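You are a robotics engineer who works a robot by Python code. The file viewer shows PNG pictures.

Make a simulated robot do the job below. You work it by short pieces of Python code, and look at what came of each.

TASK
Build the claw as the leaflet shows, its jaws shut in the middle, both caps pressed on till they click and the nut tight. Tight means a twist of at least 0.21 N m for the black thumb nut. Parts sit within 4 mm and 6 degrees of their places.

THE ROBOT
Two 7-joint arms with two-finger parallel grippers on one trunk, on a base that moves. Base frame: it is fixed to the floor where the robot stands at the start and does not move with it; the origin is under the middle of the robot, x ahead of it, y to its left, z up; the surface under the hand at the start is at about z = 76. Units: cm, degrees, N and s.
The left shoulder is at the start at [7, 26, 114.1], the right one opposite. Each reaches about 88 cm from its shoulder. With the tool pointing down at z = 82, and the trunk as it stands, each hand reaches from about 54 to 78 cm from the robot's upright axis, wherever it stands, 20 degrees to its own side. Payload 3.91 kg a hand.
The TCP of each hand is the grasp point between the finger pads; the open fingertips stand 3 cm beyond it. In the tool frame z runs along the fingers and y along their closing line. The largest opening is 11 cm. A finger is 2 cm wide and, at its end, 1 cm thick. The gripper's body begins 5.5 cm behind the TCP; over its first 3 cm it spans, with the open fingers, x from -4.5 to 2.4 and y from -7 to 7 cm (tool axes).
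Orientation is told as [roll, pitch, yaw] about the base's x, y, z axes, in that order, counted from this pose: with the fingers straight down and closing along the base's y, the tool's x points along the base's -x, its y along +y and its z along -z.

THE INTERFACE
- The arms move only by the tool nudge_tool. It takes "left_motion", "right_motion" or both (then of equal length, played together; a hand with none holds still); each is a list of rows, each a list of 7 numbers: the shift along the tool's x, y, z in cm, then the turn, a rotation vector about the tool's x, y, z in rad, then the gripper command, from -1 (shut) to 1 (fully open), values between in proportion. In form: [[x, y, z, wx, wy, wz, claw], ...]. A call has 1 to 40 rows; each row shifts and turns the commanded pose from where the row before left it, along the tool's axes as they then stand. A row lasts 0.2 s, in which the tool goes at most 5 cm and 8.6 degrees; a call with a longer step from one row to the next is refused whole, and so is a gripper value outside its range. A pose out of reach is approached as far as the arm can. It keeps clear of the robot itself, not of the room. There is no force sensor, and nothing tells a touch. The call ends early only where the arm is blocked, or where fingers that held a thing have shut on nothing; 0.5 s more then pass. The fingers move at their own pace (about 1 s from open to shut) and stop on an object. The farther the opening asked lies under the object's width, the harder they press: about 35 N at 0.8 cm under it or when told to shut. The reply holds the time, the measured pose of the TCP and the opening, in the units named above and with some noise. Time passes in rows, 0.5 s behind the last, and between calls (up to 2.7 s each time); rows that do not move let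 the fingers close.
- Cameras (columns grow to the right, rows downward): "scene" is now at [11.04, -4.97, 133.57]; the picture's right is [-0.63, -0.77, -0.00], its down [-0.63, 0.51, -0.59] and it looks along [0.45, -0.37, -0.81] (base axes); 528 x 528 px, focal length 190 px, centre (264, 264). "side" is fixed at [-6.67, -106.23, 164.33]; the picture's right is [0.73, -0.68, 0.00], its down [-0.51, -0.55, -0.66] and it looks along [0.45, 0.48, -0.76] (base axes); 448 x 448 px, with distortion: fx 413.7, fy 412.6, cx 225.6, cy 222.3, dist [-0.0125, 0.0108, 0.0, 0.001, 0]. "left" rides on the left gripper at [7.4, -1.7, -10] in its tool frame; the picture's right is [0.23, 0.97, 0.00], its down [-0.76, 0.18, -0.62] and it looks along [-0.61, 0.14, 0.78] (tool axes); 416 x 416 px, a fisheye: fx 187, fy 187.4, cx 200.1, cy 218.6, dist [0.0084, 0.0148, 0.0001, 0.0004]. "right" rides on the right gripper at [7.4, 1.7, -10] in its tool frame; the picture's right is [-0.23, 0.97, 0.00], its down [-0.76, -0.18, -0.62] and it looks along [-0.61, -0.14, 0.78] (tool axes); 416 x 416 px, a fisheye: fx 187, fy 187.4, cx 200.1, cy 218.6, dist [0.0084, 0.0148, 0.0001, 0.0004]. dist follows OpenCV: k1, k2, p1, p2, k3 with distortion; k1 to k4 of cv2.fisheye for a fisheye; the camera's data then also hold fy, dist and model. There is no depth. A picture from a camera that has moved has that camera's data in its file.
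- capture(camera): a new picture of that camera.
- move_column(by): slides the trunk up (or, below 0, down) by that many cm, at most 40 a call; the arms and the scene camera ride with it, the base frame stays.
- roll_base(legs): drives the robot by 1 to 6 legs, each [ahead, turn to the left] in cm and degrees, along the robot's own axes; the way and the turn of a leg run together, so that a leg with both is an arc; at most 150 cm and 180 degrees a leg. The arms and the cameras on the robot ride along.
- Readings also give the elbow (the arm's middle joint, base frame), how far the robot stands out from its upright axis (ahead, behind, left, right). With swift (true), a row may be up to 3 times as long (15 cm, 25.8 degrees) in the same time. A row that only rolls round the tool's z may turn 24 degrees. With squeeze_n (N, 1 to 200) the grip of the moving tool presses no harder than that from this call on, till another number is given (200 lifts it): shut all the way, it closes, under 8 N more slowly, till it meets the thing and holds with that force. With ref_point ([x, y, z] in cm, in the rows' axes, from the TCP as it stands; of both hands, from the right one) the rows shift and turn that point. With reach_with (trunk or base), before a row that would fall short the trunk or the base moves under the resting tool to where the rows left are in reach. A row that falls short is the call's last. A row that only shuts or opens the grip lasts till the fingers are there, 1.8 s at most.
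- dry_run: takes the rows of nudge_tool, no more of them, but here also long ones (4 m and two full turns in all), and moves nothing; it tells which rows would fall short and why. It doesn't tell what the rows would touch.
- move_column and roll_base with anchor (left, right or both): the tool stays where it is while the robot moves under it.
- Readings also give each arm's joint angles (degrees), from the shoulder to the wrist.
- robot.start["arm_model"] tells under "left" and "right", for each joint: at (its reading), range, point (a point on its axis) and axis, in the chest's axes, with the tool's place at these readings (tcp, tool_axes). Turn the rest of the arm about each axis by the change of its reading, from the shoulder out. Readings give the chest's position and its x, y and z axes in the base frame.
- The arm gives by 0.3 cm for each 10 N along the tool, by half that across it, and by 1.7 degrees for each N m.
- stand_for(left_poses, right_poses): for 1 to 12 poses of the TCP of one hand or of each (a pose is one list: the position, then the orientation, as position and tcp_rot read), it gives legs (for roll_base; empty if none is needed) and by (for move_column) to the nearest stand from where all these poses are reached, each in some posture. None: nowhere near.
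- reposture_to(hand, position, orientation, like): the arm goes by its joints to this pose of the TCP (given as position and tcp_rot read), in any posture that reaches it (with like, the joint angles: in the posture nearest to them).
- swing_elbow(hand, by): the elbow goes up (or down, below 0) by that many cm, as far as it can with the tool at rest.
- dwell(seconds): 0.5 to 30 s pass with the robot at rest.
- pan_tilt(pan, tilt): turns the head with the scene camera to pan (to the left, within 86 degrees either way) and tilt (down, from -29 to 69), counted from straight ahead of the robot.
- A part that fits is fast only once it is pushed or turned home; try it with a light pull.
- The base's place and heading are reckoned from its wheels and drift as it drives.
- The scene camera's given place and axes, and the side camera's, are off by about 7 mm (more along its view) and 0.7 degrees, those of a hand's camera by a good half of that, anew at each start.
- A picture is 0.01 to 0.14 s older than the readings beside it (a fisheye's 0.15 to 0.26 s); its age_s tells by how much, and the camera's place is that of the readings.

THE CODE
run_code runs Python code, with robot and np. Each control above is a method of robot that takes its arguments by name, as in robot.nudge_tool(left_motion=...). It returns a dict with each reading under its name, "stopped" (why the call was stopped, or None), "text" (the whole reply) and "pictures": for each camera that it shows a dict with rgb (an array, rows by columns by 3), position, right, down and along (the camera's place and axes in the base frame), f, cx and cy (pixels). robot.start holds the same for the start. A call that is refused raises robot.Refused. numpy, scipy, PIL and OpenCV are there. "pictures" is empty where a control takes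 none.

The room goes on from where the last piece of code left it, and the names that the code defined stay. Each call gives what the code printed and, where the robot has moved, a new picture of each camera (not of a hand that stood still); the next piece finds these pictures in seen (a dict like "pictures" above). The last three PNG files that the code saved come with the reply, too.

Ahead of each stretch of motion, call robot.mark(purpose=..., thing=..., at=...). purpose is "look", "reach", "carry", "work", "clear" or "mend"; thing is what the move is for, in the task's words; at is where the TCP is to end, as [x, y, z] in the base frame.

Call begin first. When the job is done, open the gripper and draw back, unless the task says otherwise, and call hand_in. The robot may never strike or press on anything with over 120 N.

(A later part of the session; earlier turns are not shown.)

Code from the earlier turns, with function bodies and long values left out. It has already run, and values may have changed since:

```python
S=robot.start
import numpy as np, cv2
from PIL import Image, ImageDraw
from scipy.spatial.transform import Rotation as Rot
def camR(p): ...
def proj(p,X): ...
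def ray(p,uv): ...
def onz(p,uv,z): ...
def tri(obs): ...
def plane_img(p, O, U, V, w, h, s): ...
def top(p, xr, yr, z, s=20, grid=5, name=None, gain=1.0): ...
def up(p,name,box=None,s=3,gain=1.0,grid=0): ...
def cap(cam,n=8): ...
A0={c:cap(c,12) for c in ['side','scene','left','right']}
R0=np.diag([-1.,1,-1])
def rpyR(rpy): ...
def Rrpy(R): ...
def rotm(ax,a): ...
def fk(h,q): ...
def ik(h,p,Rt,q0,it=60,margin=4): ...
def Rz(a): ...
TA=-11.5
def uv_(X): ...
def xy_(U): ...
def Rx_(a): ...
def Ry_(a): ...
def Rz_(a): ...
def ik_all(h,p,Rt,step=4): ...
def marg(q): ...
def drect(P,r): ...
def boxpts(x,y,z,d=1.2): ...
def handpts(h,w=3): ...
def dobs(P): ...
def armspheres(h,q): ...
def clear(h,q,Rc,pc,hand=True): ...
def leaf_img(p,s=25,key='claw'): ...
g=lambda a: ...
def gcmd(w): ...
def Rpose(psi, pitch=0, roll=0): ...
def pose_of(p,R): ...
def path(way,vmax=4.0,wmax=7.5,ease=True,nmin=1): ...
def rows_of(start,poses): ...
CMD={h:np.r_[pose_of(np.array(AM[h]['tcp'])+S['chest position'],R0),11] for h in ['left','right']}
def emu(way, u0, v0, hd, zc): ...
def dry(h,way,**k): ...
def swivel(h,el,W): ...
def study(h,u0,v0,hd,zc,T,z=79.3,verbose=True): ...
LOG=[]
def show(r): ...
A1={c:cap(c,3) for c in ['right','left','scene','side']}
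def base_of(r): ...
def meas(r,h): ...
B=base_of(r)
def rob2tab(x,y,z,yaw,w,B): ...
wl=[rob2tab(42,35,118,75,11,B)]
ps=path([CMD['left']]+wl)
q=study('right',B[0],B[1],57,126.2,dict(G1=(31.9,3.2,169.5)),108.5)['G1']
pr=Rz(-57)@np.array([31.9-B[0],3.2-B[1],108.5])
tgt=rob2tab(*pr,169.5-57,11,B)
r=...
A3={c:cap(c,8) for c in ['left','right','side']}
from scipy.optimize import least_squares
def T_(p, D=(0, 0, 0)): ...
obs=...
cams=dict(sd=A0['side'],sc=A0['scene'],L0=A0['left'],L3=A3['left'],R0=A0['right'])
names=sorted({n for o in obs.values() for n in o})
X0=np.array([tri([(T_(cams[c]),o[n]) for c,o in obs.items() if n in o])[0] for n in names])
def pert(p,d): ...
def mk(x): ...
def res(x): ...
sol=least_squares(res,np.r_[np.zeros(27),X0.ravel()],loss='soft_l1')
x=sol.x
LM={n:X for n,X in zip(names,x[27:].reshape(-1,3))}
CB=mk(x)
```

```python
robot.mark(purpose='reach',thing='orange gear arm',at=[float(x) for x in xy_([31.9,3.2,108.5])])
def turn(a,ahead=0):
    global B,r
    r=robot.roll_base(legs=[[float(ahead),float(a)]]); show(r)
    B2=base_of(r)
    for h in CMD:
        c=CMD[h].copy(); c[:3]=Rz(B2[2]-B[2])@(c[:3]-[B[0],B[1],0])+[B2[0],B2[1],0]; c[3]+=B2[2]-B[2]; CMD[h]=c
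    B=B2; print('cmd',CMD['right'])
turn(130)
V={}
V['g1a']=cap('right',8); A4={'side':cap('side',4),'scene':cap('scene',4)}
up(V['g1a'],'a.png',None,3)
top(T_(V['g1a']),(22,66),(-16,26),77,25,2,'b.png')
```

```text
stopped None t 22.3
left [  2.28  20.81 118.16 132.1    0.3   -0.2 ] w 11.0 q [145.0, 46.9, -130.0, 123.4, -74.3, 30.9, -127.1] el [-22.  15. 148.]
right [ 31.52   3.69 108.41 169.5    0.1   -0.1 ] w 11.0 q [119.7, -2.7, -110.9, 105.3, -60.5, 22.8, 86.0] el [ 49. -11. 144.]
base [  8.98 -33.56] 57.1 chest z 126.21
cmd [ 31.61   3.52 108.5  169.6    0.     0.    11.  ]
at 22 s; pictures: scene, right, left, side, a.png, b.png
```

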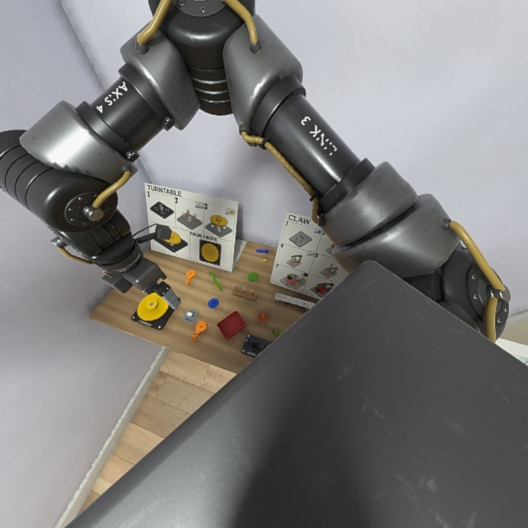

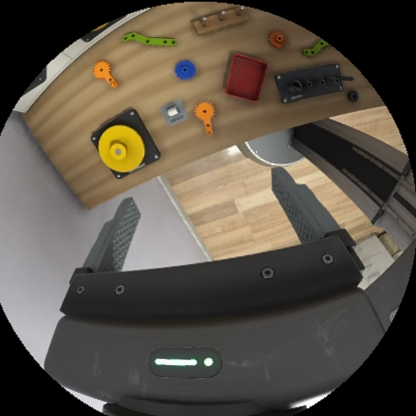

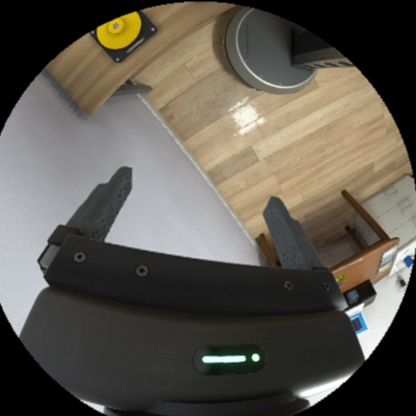

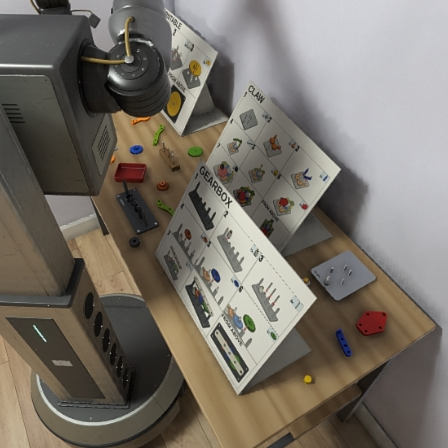

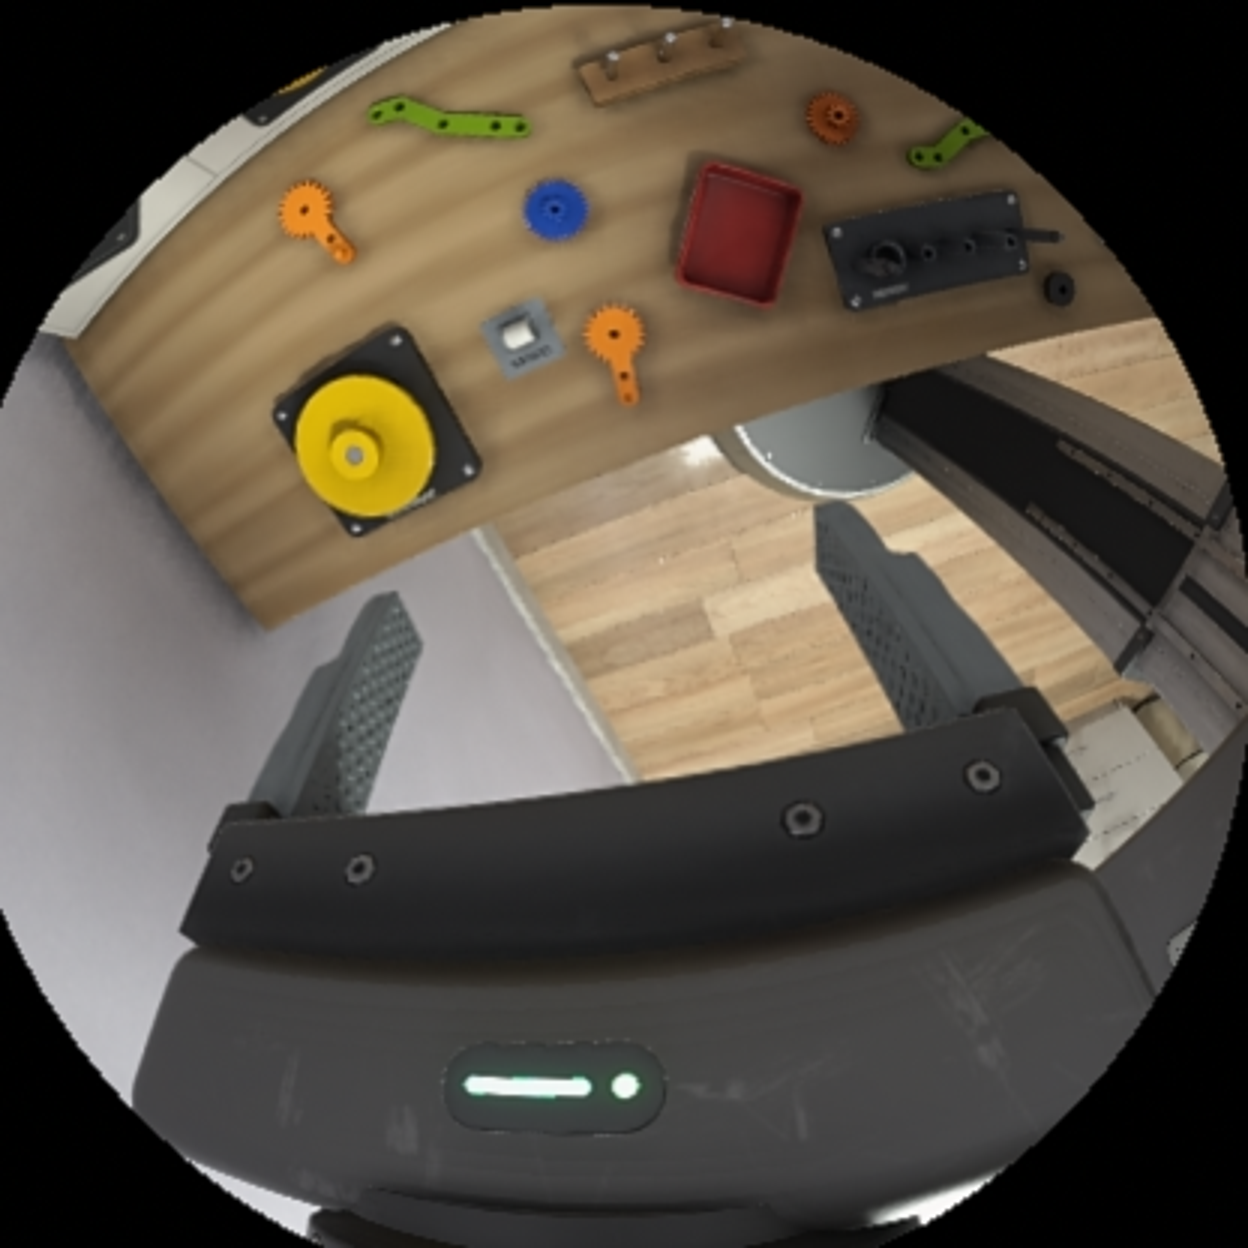

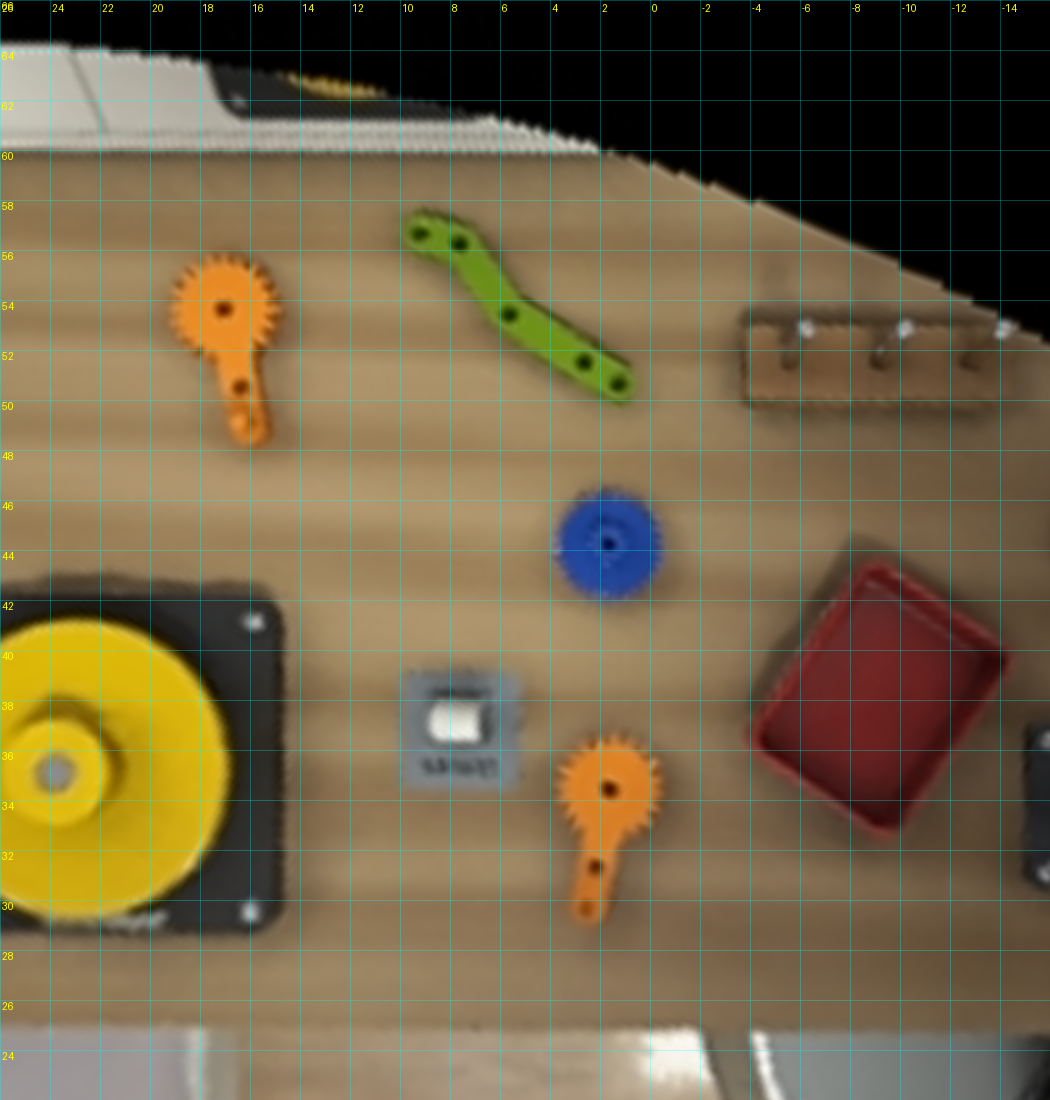

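```python
def go(way,h='right',purpose=None,thing=None,v=4.0,w=7.5,ease=True,nmin=1,extra=0,**kw):
    global r
    way=[np.array(x,float) for x in way]
    ps=path([CMD[h]]+way,v,w,ease,nmin)
    if extra: ps=np.r_[ps,[ps[-1]]*extra]
    if purpose: robot.mark(purpose=purpose,thing=thing,at=[float(x) for x in xy_(way[-1][:3])])
    for i in range(0,len(ps),40):
        r=robot.nudge_tool(**{h+'_motion':rows_of(CMD[h],ps[i:i+40])},**kw); CMD[h]=ps[i:i+40][-1].copy()
        if r['stopped']: print(r['text']); break
    m=meas(r,h); e=m-CMD[h][:6]; e[3]=(e[3]+180)%360-180
    print(len(ps),'rows; stopped',r['stopped'],'t',r['clock'],'cmd',CMD[h],'err',e,'w',r[h+'_grip_width'],'q',r[h+'_joint angles'],'zc',r['chest position'][2])
    LOG.append(dict({k:v for k,v in r.items() if k!='pictures'},cmd={k:v.copy() for k,v in CMD.items()}))
CAMR=camR(A0['right'])@R0; CAMP=np.array([7.17,1.72,-9.87])
def snap(name,n=8):
    p=cap('right',n); p['cmd']=CMD['right'].copy(); p['w']=r['right_grip_width']; p['meas']=meas(r,'right')
    R=camR(p).T@CAMR; t=p['position']-R@CAMP
    p['tR']=Rz(-TA)@R; p['tp']=uv_(t); e=pose_of(t,R)-p['cmd'][:6]; e[3]=(e[3]+180)%360-180
    print(name,'cam-derived err',np.round(e,3).tolist()); V[name]=p; return p
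go([[31.3,2.2,87,170,0,0,4]],purpose='reach',thing='orange gear arm')
p=snap('g1b'); up(p,'a.png',None,3)
top(T_(p),(26,42),(-6,10),77,60,1,'b.png')
```

```text
7 rows; stopped None t 24.1 cmd [ 31.3   2.2  87.  170.    0.    0.    4. ] err [-0.02  0.28 -0.13 -0.2   0.5  -0.2 ] w 4.03 q [94.7, -8.1, -125.4, 97.8, -53.3, -0.2, 81.5] zc 126.22
g1b cam-derived err [0.226, 0.249, 0.008, 0.005, 0.399, -0.263]
at 24 s; pictures: scene, right, side, a.png, b.png
```

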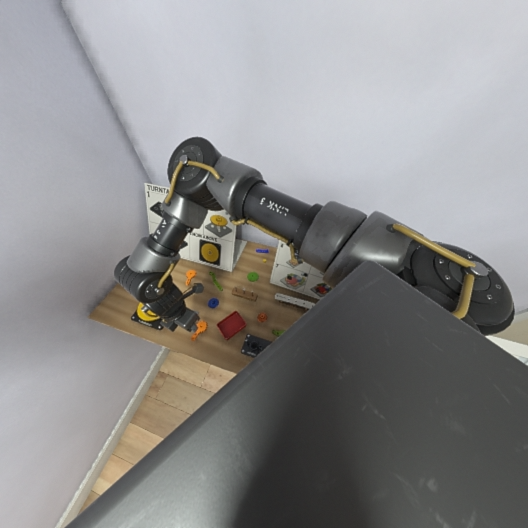

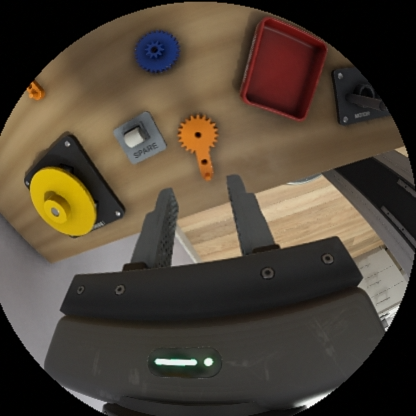

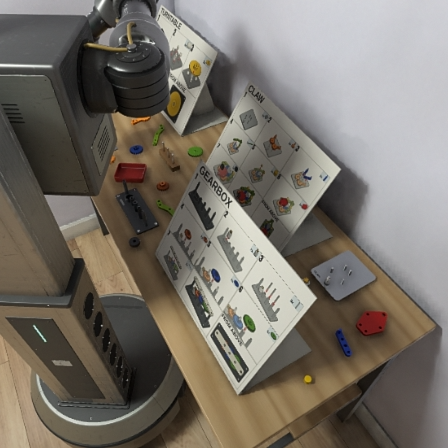

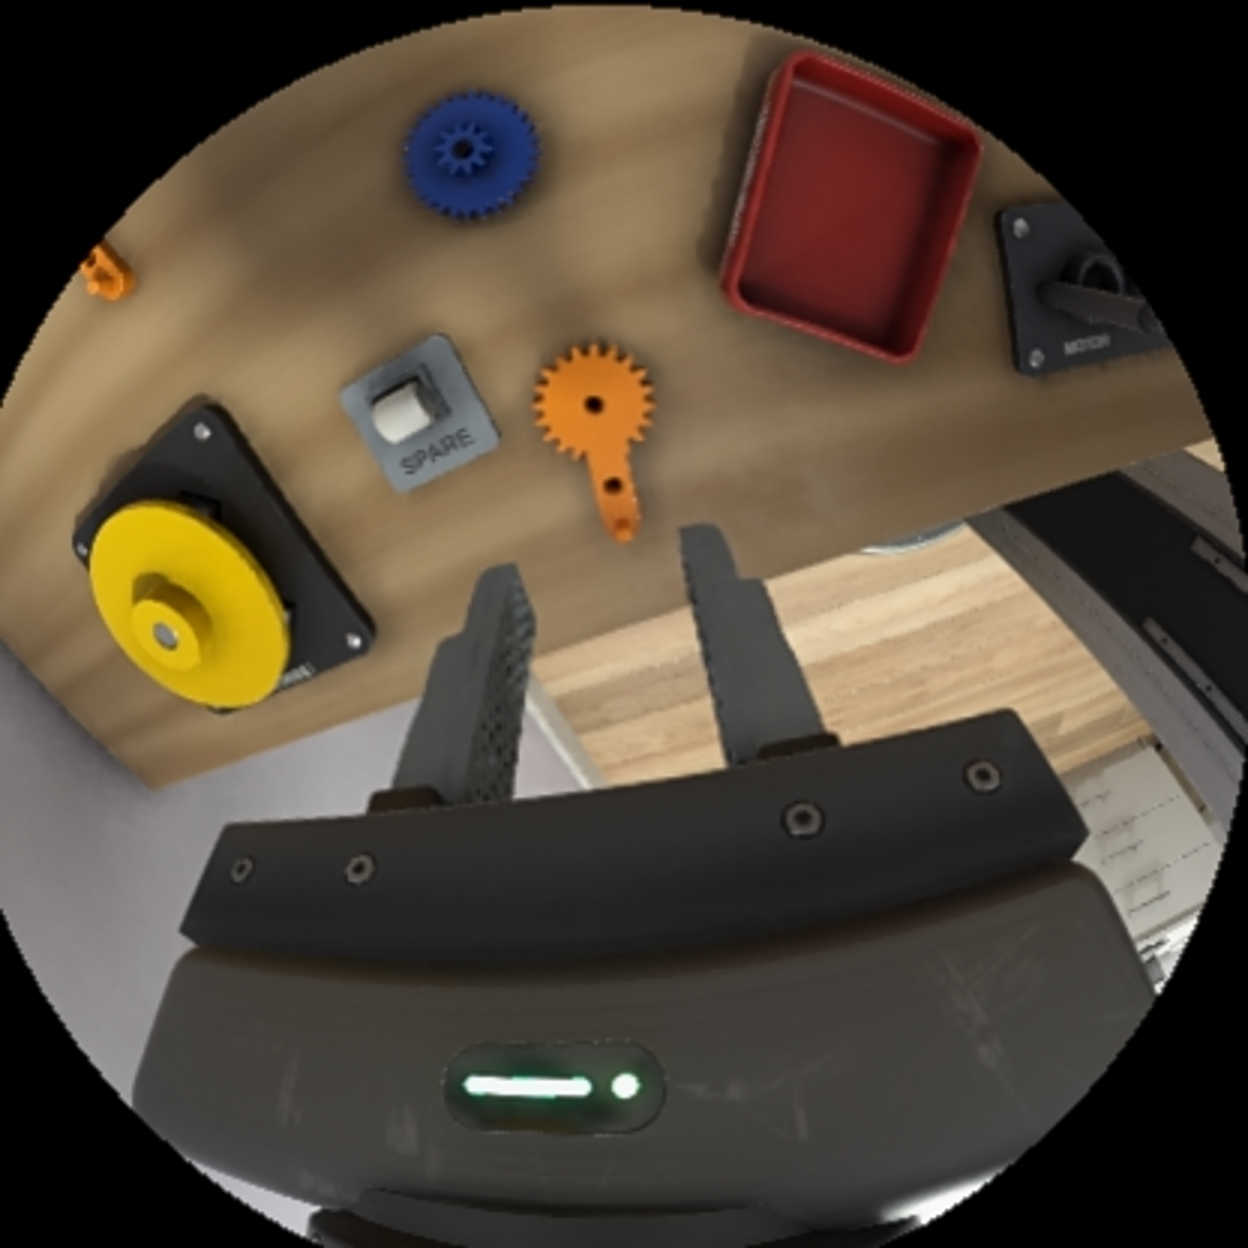

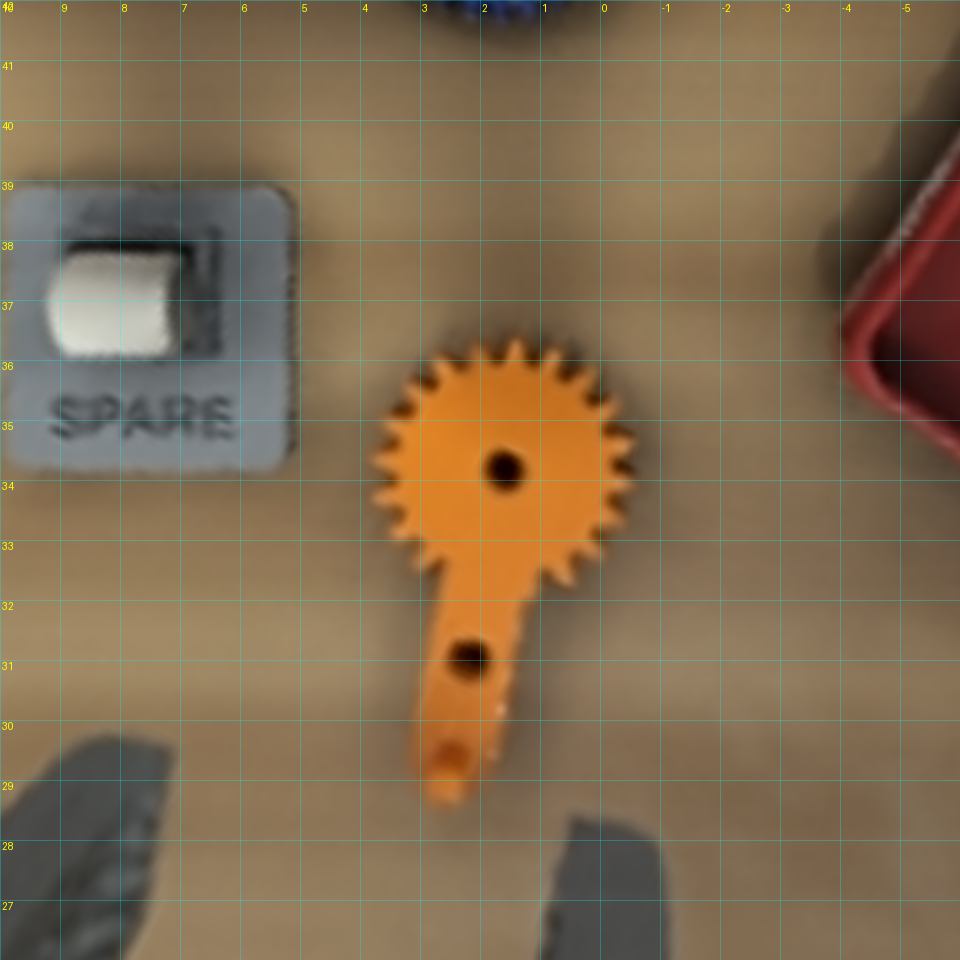

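```python
def toolcam(p,P=None,R=None):
    q=dict(p); q['position']=CAMP if P is None else P; q['right'],q['down'],q['along']=CAMR if R is None else R; return q
def overlay(p,lines,box,s,name=None,gain=1.0,gam=1.0,col=(255,0,255,160),grid=0):
    a=255*np.clip(p['rgbf']*gain/255,0,1)**gam
    im=up(a,None,box,s,grid=grid); d=ImageDraw.Draw(im,'RGBA')
    for l in lines:
        c=col
        if isinstance(l,tuple): l,c=l
        uv=(proj(p,np.array(l))-box[:2]+0.5)*s
        d.line([tuple(x) for x in uv],fill=c,width=1)
    if name: im.save(name)
    return im
def seg(a,b,n=8): return np.linspace(a,b,n)
def fingers(w):
    L_=[]
    for s in(-1,1):
        y0,y1=s*w/2,s*(w/2+1)
        L_+=[np.r_[seg([1,y0,-3],[1,y0,3]),seg([1,y0,3],[-1,y0,3]),seg([-1,y0,3],[-1,y0,-3])],np.r_[seg([1,y0,3],[1,y1,3]),seg([1,y1,3],[1,y1,-3])]]
    return L_
a=overlay(toolcam(V['g1a']),fingers(11),(100,155,320,250),7,gam=0.8,grid=10)
b=overlay(toolcam(V['g1b']),fingers(4.0),(100,155,320,250),7,gam=0.8,grid=10)
Image.fromarray(np.vstack([np.array(a),np.array(b)])).save('a.png')
def blob(p,uv,rad=5,ch=None,dark=True):
    a=p['rgbf'].astype(float); a=a.mean(2) if ch is None else a[...,ch]
    uv=np.array(uv,float); yy,xx=np.mgrid[:a.shape[0],:a.shape[1]]
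    for i in range(10):
        d=np.hypot(xx-uv[0],yy-uv[1]); m=d<rad; bg=np.median(a[(d>=rad-1)&(d<rad+0.5)])
        w=(bg-a[m]) if dark else (a[m]-bg); w=np.clip(w/w.max()-0.25,0,0.5)
        uv=np.array([(w*xx[m]).sum(),(w*yy[m]).sum()])/w.sum()
    return uv
pa,pb=T_(V['g1a']),T_(V['g1b'])
for n,ua,ub,ra,rb,ch,dk in [('c',(204.2,111),(197.7,134.3),4,6,0,True),('h',(207.5,125),(203.8,161.3),3,5,0,True),('blue',(184.3,69.3),(153.8,49.3),2.5,4.5,2,True),('scr',(131.6,113),(67,143.4),3.5,5,None,False),('scr',(155.7,156),(117.6,213),3.5,4,None,False),('scr',(278.5,77),(339.8,75.3),3.5,4.5,None,False),('scr',(284.7,99.8),(345,119),3,4.5,None,False)]:
    print(n,tri([(pa,blob(pa,ua,ra,ch,dk)),(pb,blob(pb,ub,rb,ch,dk))]))
```

```text
c (array([34.52,  1.52, 78.38]), [0.5090454562743365, 1.0516097982596073])
h (array([31.51,  2.08, 78.22]), [0.3684908705749236, 0.7288455506810081])
blue (array([44.22,  1.72, 77.03]), [0.2303157912032074, 0.48350699782176815])
scr (array([40.99, 15.58, 77.77]), [0.44407219549246413, 0.7975898695631194])
scr (array([29.58, 15.63, 77.78]), [0.6261070230271623, 1.0479954070887598])
scr (array([ 36.33, -15.81,  77.41]), [0.4611434772259681, 0.8887264451136407])
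scr (array([ 31.17, -15.62,  77.6 ]), [0.30100097692655675, 0.5549460968384825])
at 24 s; pictures: a.png
```

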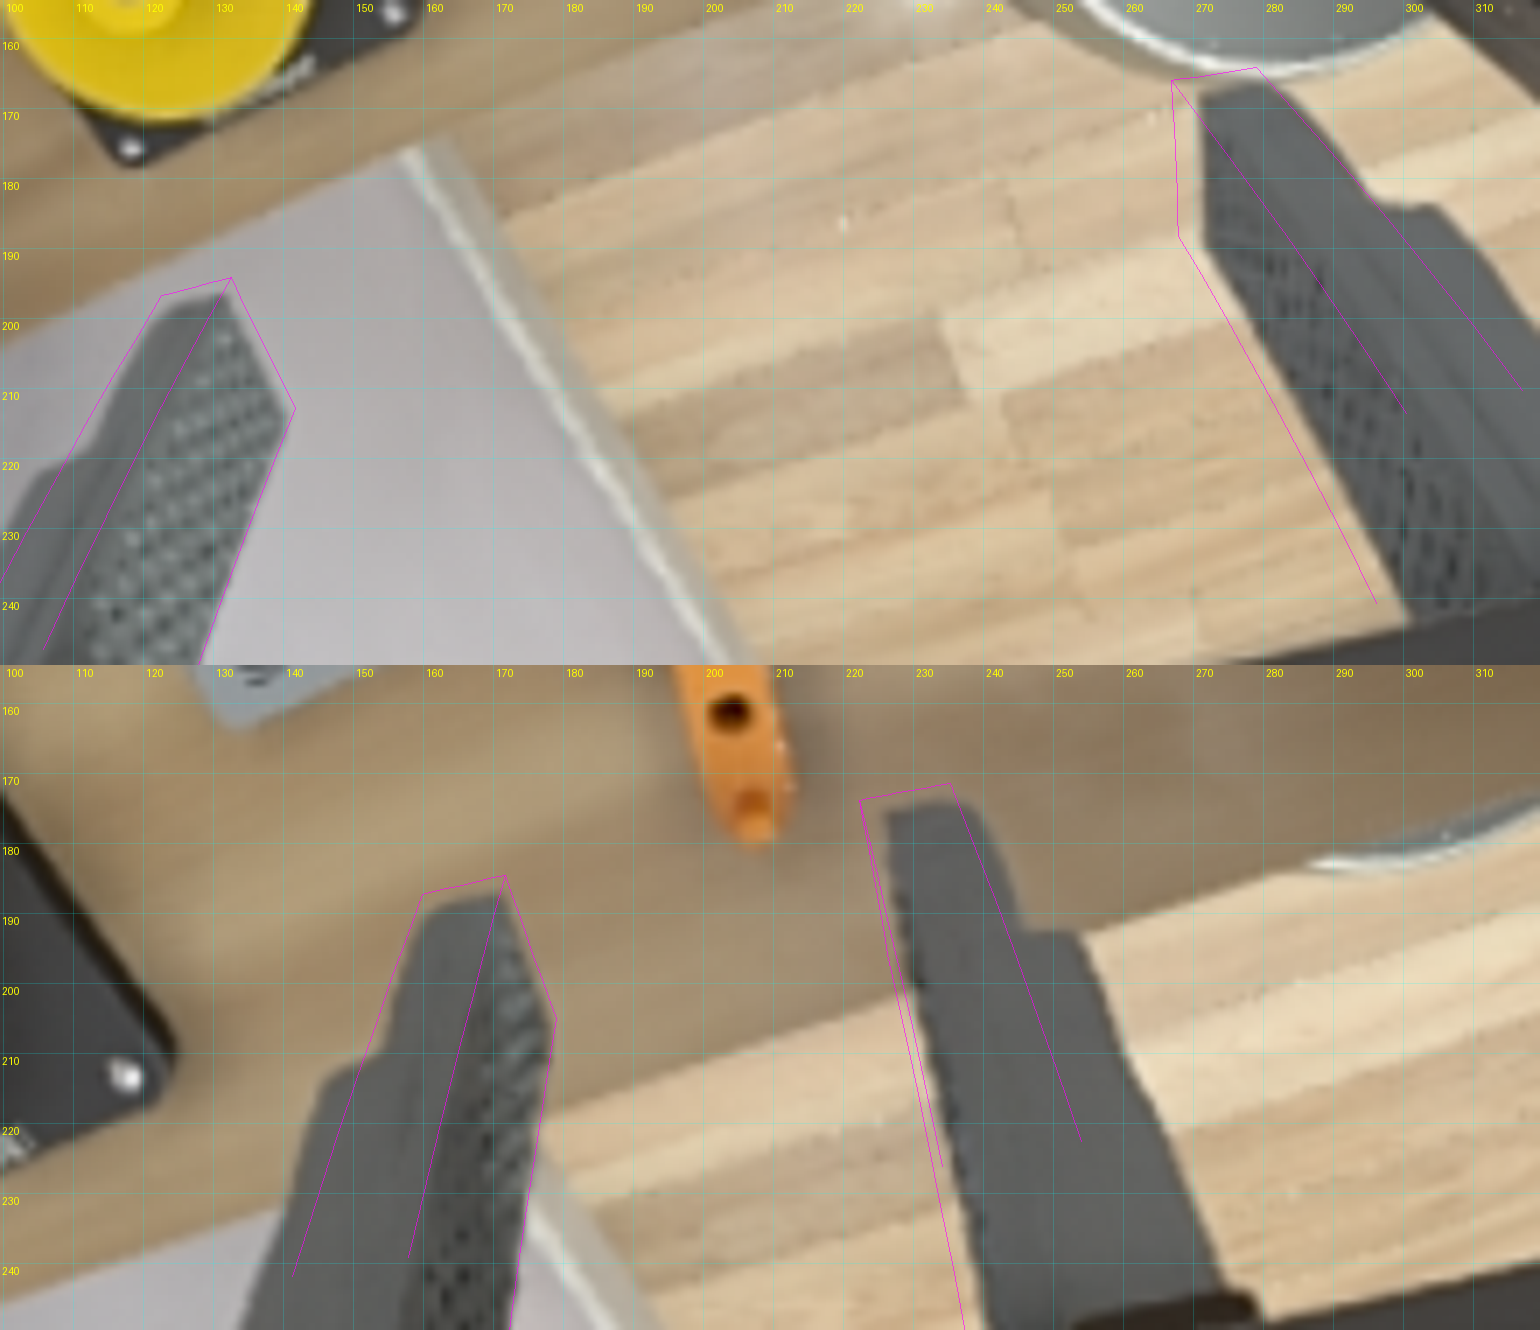

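```python
FO=[(11,-1,1,(131.6,196.4)),(11,-1,-1,(140.8,215.2)),(11,1,1,(270.6,167.8)),(11,1,-1,(271.5,189.9)),(4,-1,1,(170.8,186.8)),(4,-1,-1,(178.5,208.1)),(4,1,1,(225.9,175.4))]
FE=[(11,-1,-1,(127.6,248.8)),(11,1,-1,(300.9,243.4)),(4,-1,-1,(172.1,248.8)),(4,1,-1,(238.8,248.8))]
F2=[]
for n,ua,ub,ra,rb,ch,dk in [('c',(204.2,111),(197.7,134.3),4,6,0,True),('h',(207.5,125),(203.8,161.3),3,5,0,True),('blue',(184.3,69.3),(153.8,49.3),2.5,4.5,2,True),('scr',(131.6,113),(67,143.4),3.5,5,None,False),('scr',(155.7,156),(117.6,213),3.5,4,None,False),('scr',(278.5,77),(339.8,75.3),3.5,4.5,None,False),('scr',(284.7,99.8),(345,119),3,4.5,None,False),('hub',(117.8,151.6),(54.8,211.3),5,7,0,True)]:
    F2.append((blob(pa,ua,ra,ch,dk),blob(pb,ub,rb,ch,dk)))
def mount(x): return CAMP+x[:3], CAMR@Rot.from_rotvec(np.radians(x[3:6])).as_matrix().T
def W_(p,x=None):
    P,R=mount(HE if x is None else x); q=dict(p); q['position']=p['tp']+p['tR']@P; q['right'],q['down'],q['along']=R@p['tR'].T; return q
def fres(x):
    c=toolcam(V['g1a'],*mount(x)); o=[]
    for w,s,f,uv in FO: o+=list((proj(c,[f*(1+x[7]),s*(w/2+x[6]),3+x[8]])-uv)/0.5)
    for w,s,f,uv in FE:
        l=proj(c,seg([f*(1+x[7]),s*(w/2+x[6]),3],[f*(1+x[7]),s*(w/2+x[6]),-5],40)); o.append((np.interp(uv[1],l[:,1],l[:,0])-uv[0])/0.5)
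    return np.r_[o,x[:3]/0.3,x[3:6]/0.4,x[6]/0.1,x[7]/0.05,x[8]/0.05]
def res(x):
    o=list(fres(x)); a,b=W_(V['g1a'],x),W_(V['g1b'],x)
    for ua,ub in F2:
        X,_=tri([(a,ua),(b,ub)]); o+=list((proj(a,X)-ua)/0.3)+list((proj(b,X)-ub)/0.4)
    return np.array(o)
sol=least_squares(res,np.zeros(9),loss='soft_l1'); HE=sol.x; print(HE,mount(HE)[0],sol.fun); print(np.sqrt(np.diag(np.linalg.inv(sol.jac.T@sol.jac))))
for ua,ub in F2: print(tri([(W_(V['g1a']),ua),(W_(V['g1b']),ub)])) if 'tp' in V['g1a'] else 0
```

```text
Traceback (most recent call last):
  File "code21", line 21, in <module>
    sol=least_squares(res,np.zeros(9),loss='soft_l1'); HE=sol.x; print(HE,mount(HE)[0],sol.fun); print(np.sqrt(np.diag(np.linalg.inv(sol.jac.T@sol.jac))))
  File "code21", line 17, in res
    o=list(fres(x)); a,b=W_(V['g1a'],x),W_(V['g1b'],x)
                         ~~^^^^^^^^^^^^
  File "code21", line 9, in W_
    P,R=mount(HE if x is None else x); q=dict(p); q['position']=p['tp']+p['tR']@P; q['right'],q['down'],q['along']=R@p['tR'].T; return q
                                                                ~^^^^^^
KeyError: 'tp'
at 24 s; pictures: none, as the robot has not moved
```

```python
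def addtool(p):
    R=camR(p).T@CAMR; t=p['position']-R@CAMP; p['tR']=Rz(-TA)@R; p['tp']=uv_(t)
for p in [V['g1a'],A0['right'],A1['right'],A3['right']]: addtool(p)
print(pose_of(xy_(V['g1a']['tp']),Rz(TA)@V['g1a']['tR']))
sol=least_squares(res,np.zeros(9),loss='soft_l1'); HE=sol.x; print(HE,mount(HE)[0],sol.fun); print(np.sqrt(np.diag(np.linalg.inv(sol.jac.T@sol.jac))))
for ua,ub in F2: print(tri([(W_(V['g1a']),ua),(W_(V['g1b']),ub)]))
```

```text
[ 31.94   3.62 108.39 169.66   0.21  -0.21]
[ 0.12 -0.15  0.42 -0.2  -0.58 -0.12  0.1  -0.01 -0.01] [ 7.29  1.57 -9.45] [-1.23  0.33 -0.81 -0.09  0.17 -0.25 -0.46  0.05  0.13  0.11 -0.38 -1.57 -1.09  0.18  1.19 -0.42  0.79  4.02  0.4  -0.49  1.41 -0.49 -1.45 -0.29  1.01 -0.2
 -0.14  0.34  0.09 -0.51 -0.13  0.16  0.01 -0.23 -0.02 -0.09  0.11  0.13 -0.19 -0.04 -0.1   0.06  0.13  0.47  0.32 -0.61 -0.38 -0.02 -0.12  0.01  0.18  0.06
 -0.34 -0.13  0.46  0.41  0.5  -0.57 -0.57]
[0.08 0.04 0.15 0.11 0.1  0.2  0.05 0.02 0.05]
(array([34.16,  1.66, 76.86]), [0.10456077136916303, 0.20923232832117966])
(array([31.1 ,  2.21, 77.03]), [0.04853370086882966, 0.09376854212923165])
(array([43.8 ,  1.73, 77.68]), [0.04244175424226866, 0.09190324333957432])
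(array([40.78, 15.58, 77.43]), [0.031177440320814525, 0.056192999853359564])
(array([29.33, 15.77, 77.29]), [0.17116097761282636, 0.2854029096806333])
(array([ 36.17, -15.84,  76.86]), [0.03757367007316513, 0.07203183249033197])
(array([ 30.94, -15.75,  76.96]), [0.10440466809361948, 0.19079822975463445])
(array([35.12, 21.5 , 80.79]), [0.19363420125108016, 0.32129579843722583])
at 24 s; pictures: none, as the robot has not moved
```

```python
go([[30.52,2.02,82,170,-0.35,0.25,3.2]],purpose='reach',thing='orange gear arm',v=3)
p=snap('g1c'); up(p,'a.png',(130,110,290,250),8,grid=10)
top(W_(p),(26,40),(-5,9),76.8,70,1,'b.png')
```

```text
3 rows; stopped None t 25.2 cmd [ 30.52   2.02  82.   170.    -0.35   0.25   3.2 ] err [-0.2   0.26  0.05 -0.1  -0.05 -0.15] w 3.23 q [84.9, -8.5, -123.3, 90.5, -57.9, -5.3, 76.0] zc 126.25
g1c cam-derived err [0.348, 0.278, 0.026, -0.11, -0.057, -0.152]
at 25 s; pictures: scene, right, side, a.png, b.png
```

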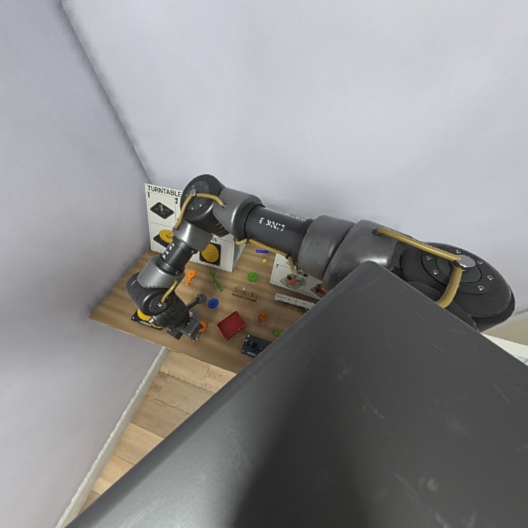

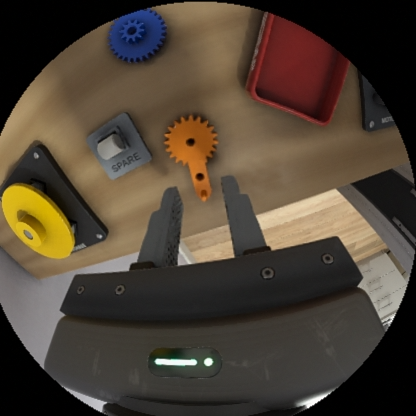

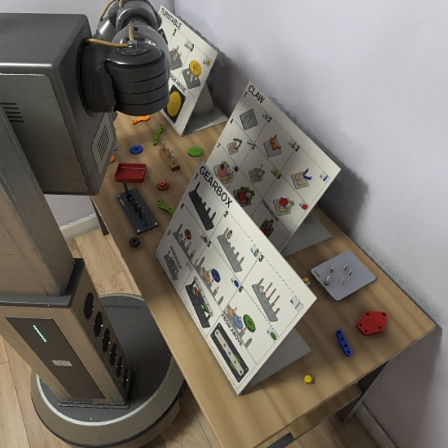

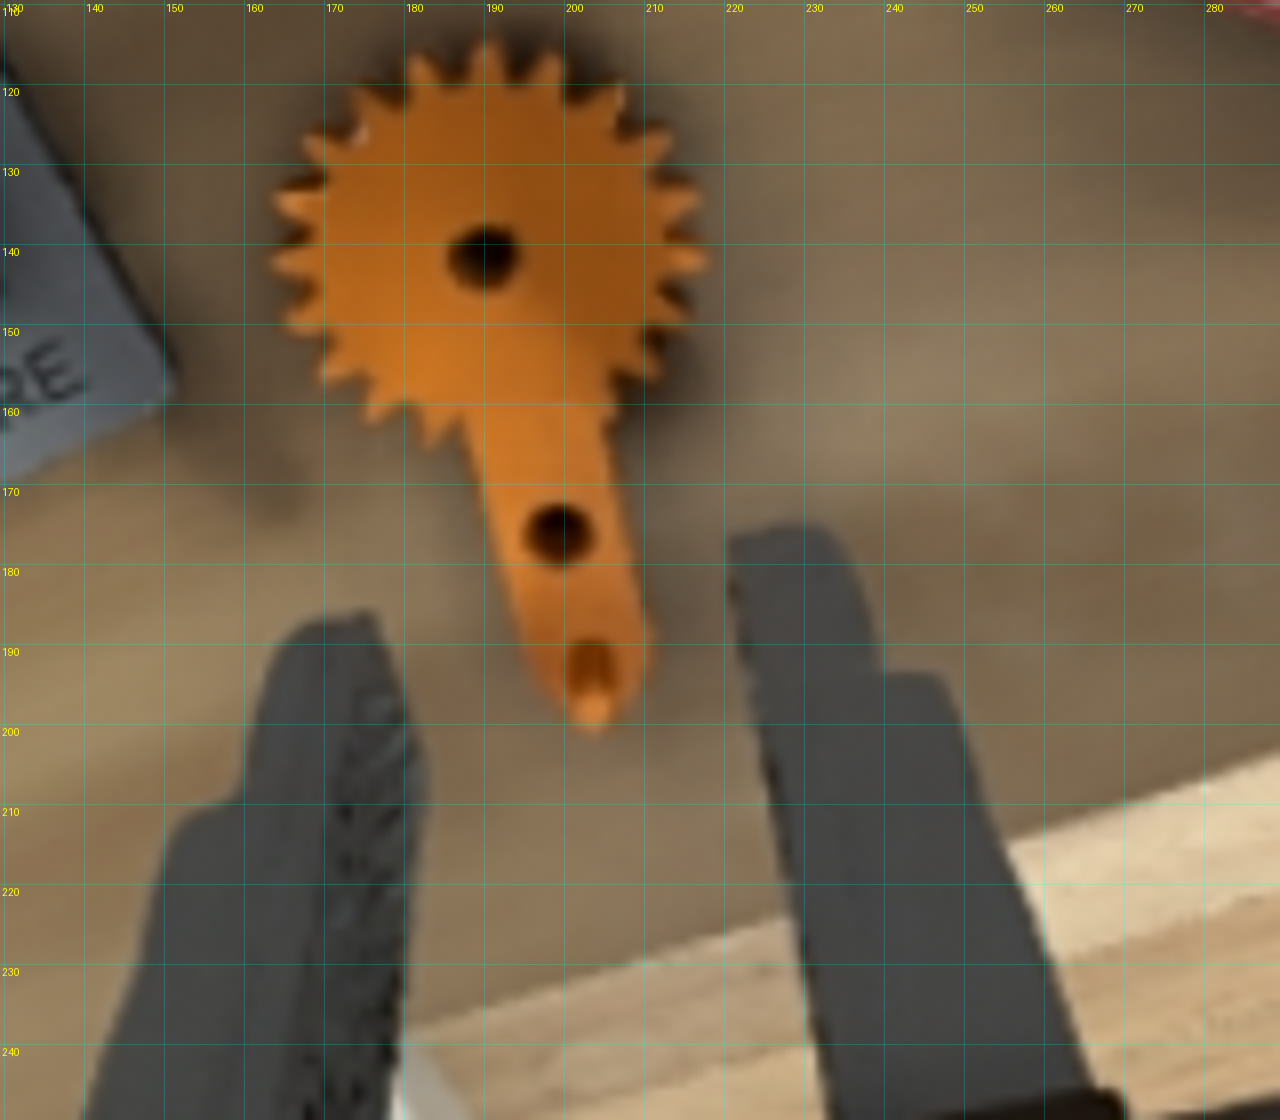

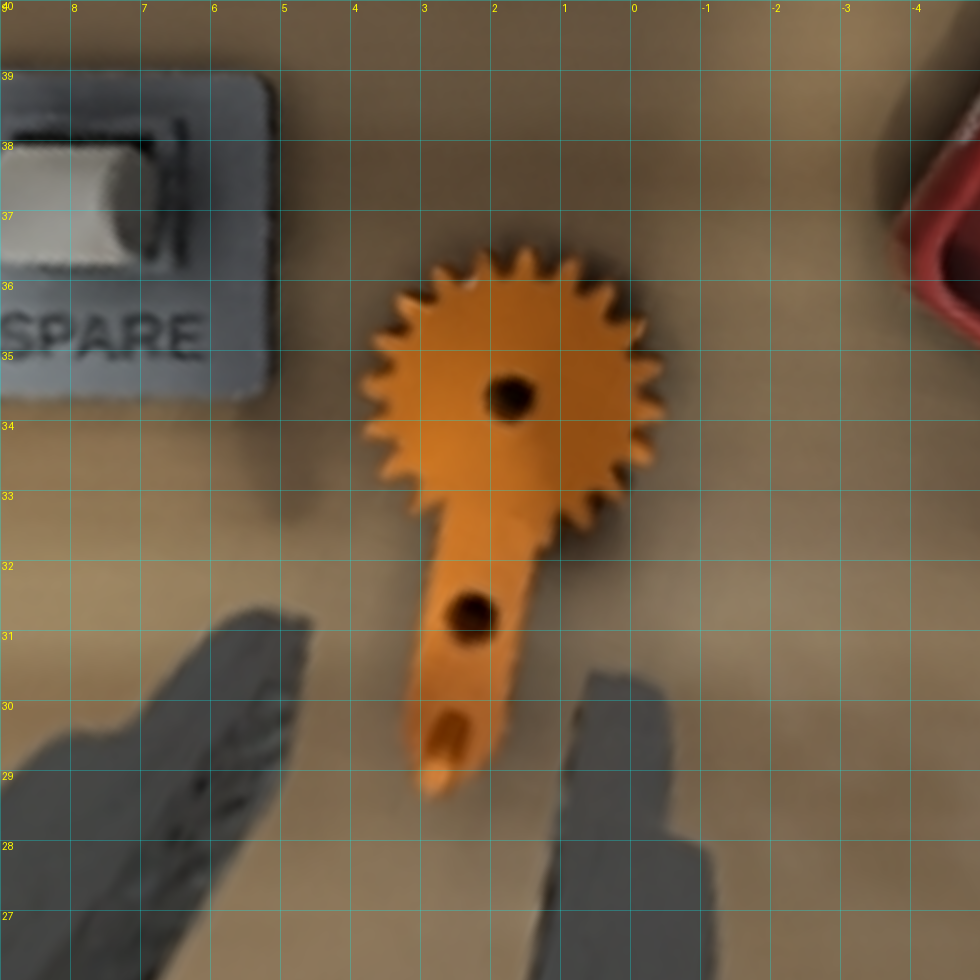

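```python
p=snap('g1c2'); print(p['age_s'],V['g1c']['age_s'],p['position'],V['g1c']['position'],seen['right']['position'],p['sd'])
for k in ['g1c','g1c2']: print(blob(V[k],(190,142),7,0),blob(V[k],(199,176),6.5,0),blob(V[k],(132,30),5,2))
ps_=[robot.capture(camera='right')['pictures']['right'] for i in range(3)]
print([q['age_s'] for q in ps_],np.std(ps_[0]['rgb'].astype(float)-ps_[1]['rgb']), np.std(ps_[0]['rgb'].astype(float)-p['rgbf']))
```

```text
g1c2 cam-derived err [0.348, 0.278, 0.026, -0.11, -0.057, -0.152]
0.174 0.174 [36.68 -8.1  91.95] [36.68 -8.1  91.95] [36.68 -8.1  91.95] [0. 0. 0.]
[190.35 141.45] [199.54 176.18] [131.45  30.61]
[190.35 141.46] [199.55 176.18] [131.46  30.61]
[0.174, 0.174, 0.174] 1.1806197986271592 0.9045241586430177
at 25 s; pictures: none, as the robot has not moved
```

```python
def rest(s=0.5):
    global r
    r=robot.dwell(seconds=s); LOG.append(dict({k:v for k,v in r.items() if k!='pictures'},cmd={k:v.copy() for k,v in CMD.items()}))
for k in ['g1c3','g1c4']:
    rest(); p=snap(k,3); print(r['clock'],p['meas']-p['cmd'][:6],r['right_joint angles'],r['robot x, y, heading'],r['chest position'])
    print(blob(V[k],(190,142),7,0),blob(V[k],(199,176),6.5,0),blob(V[k],(132,30),5,2))
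```

```text
g1c3 cam-derived err [0.335, 0.267, 0.03, -0.099, -0.031, -0.158]
25.7 [-0.21  0.25  0.05 -0.1  -0.05 -0.15] [84.9, -8.4, -123.2, 90.6, -57.9, -5.3, 76.0] [2.11, -34.68, 45.5] [2.02, -34.76, 126.23]
[190.97 141.1 ] [200.18 176.11] [131.8   30.01]
g1c4 cam-derived err [0.343, 0.278, 0.029, -0.097, -0.033, -0.152]
26.2 [-0.2   0.25  0.06 -0.1  -0.05 -0.15] [84.9, -8.4, -123.2, 90.6, -57.9, -5.3, 76.0] [2.11, -34.68, 45.5] [2.02, -34.75, 126.23]
[190.8  141.21] [200.03 176.19] [131.77  30.18]
at 26 s; pictures: scene, side
```

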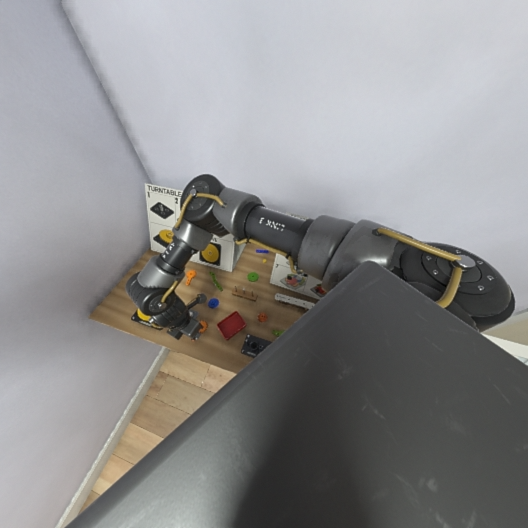

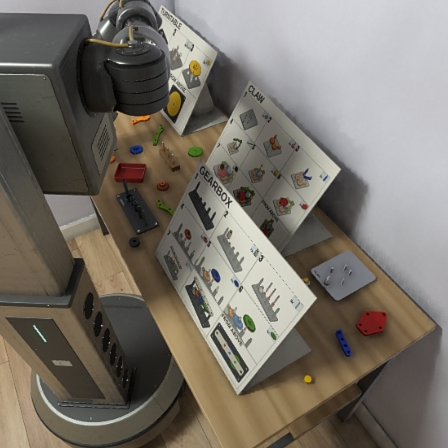

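```python
pc=V['g1c4']
F3=[]
for (ua,ub),(rc,ch,dk) in zip(F2,[(7,0,True),(6.5,0,True),(5,2,True),(5,None,False),(4.5,None,False),(4.5,None,False),(4.5,None,False),(8,0,True)]):
    X,_=tri([(W_(V['g1a']),ua),(W_(V['g1b']),ub)]); u0=proj(W_(pc),X); uc=blob(pc,u0,rc,ch,dk); F3.append((ua,ub,uc)); print(uc,uc-u0)
FO+=[(3.2,-1,1,(176.3,185.5)),(3.2,1,1,(220.4,176.5))]
def shift(p,d): q=dict(p); q['position']=p['position']+d; return q
def res(x):
    o=list(fres(x[:9])); cs=[shift(W_(V[k],x),x[9+3*i:12+3*i]) for i,k in enumerate(['g1a','g1b','g1c4'])]
    for us in F3:
        X,_=tri(list(zip(cs,us)))
        for c,u in zip(cs,us): o+=list((proj(c,X)-u)/0.3)
    return np.r_[o,x[9:]/SN]
for SN in [0.02,0.1]:
    sol=least_squares(res,np.r_[HE[:9],np.zeros(9)],loss='soft_l1'); x=sol.x; print(x,sol.cost)
    cs=[shift(W_(V[k],x),x[9+3*i:12+3*i]) for i,k in enumerate(['g1a','g1b','g1c4'])]
    for us in F3: X,e=tri(list(zip(cs,us))); print(X,np.array(e))
```

```text
[190.8  141.21] [-0.59 -2.08]
[200.03 176.19] [-0.2  -1.72]
[131.77  30.18] [ 0.02 -1.93]
[ 35.97 154.89] [-0.38 -2.28]
[ 99.42 235.8 ] [-0.6  -1.17]
[367.47  67.5 ] [-0.96 -3.23]
[371.72 123.69] [-0.31 -1.72]
[ 27.99 234.35] [-0.61 -1.76]
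[ 0.06 -0.16  0.33 -0.19 -0.18 -0.17  0.11 -0.01 -0.01 -0.01 -0.    0.    0.13 -0.01 -0.02 -0.01  0.01  0.01] 20.854181978439403
[34.4   1.63 77.08] [0.08 0.16 0.01]
[31.34  2.17 77.19] [0.05 0.07 0.19]
[44.03  1.72 77.68] [0.11 0.29 0.11]
[40.98 15.58 77.46] [0.05 0.23 0.3 ]
[29.53 15.72 77.33] [0.2  0.25 0.1 ]
[ 36.43 -15.93  76.83] [0.17 0.37 0.85]
[ 31.14 -15.82  76.93] [0.02 0.17 0.18]
[35.28 21.51 80.77] [0.21 0.43 0.17]
[ 0.01 -0.09  0.34  0.05 -0.02 -0.04  0.1  -0.01 -0.01 -0.09 -0.07  0.01  0.12  0.01 -0.03 -0.01  0.06  0.02] 13.15832946017429
[34.4   1.67 77.07] [0.05 0.16 0.11]
[31.34  2.21 77.17] [0.03 0.18 0.23]
[44.02  1.73 77.73] [0.12 0.25 0.09]
[41.01 15.59 77.54] [0.06 0.11 0.22]
[29.57 15.77 77.36] [0.18 0.22 0.15]
[ 36.39 -15.89  76.75] [0.19 0.28 0.81]
[ 31.1  -15.77  76.83] [0.02 0.23 0.23]
[35.32 21.52 80.85] [0.19 0.33 0.07]
at 26 s; pictures: none, as the robot has not moved
```

```python
HE=np.array([0.04,-0.13,0.33,-0.1,-0.1,-0.1,0.1,0,0])
go([[30.58,2.0,79.25,170.1,-0.32,0.2,2.6]],purpose='reach',thing='orange gear arm',v=1.5,extra=2)
p=snap('g1d',4); up(p,'a.png',(130,110,290,250),8,grid=10,gain=1.3)
```

```text
6 rows; stopped None t 27.5 cmd [ 30.58   2.    79.25 170.1   -0.32   0.2    2.6 ] err [-0.1   0.24 -0.03 -0.2  -0.08  0.  ] w 2.62 q [80.6, -8.1, -122.8, 86.7, -58.5, -7.5, 72.4] zc 126.24
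g1d cam-derived err [0.216, 0.23, 0.043, -0.024, 0.069, -0.02]
at 28 s; pictures: scene, right, side, a.png
```

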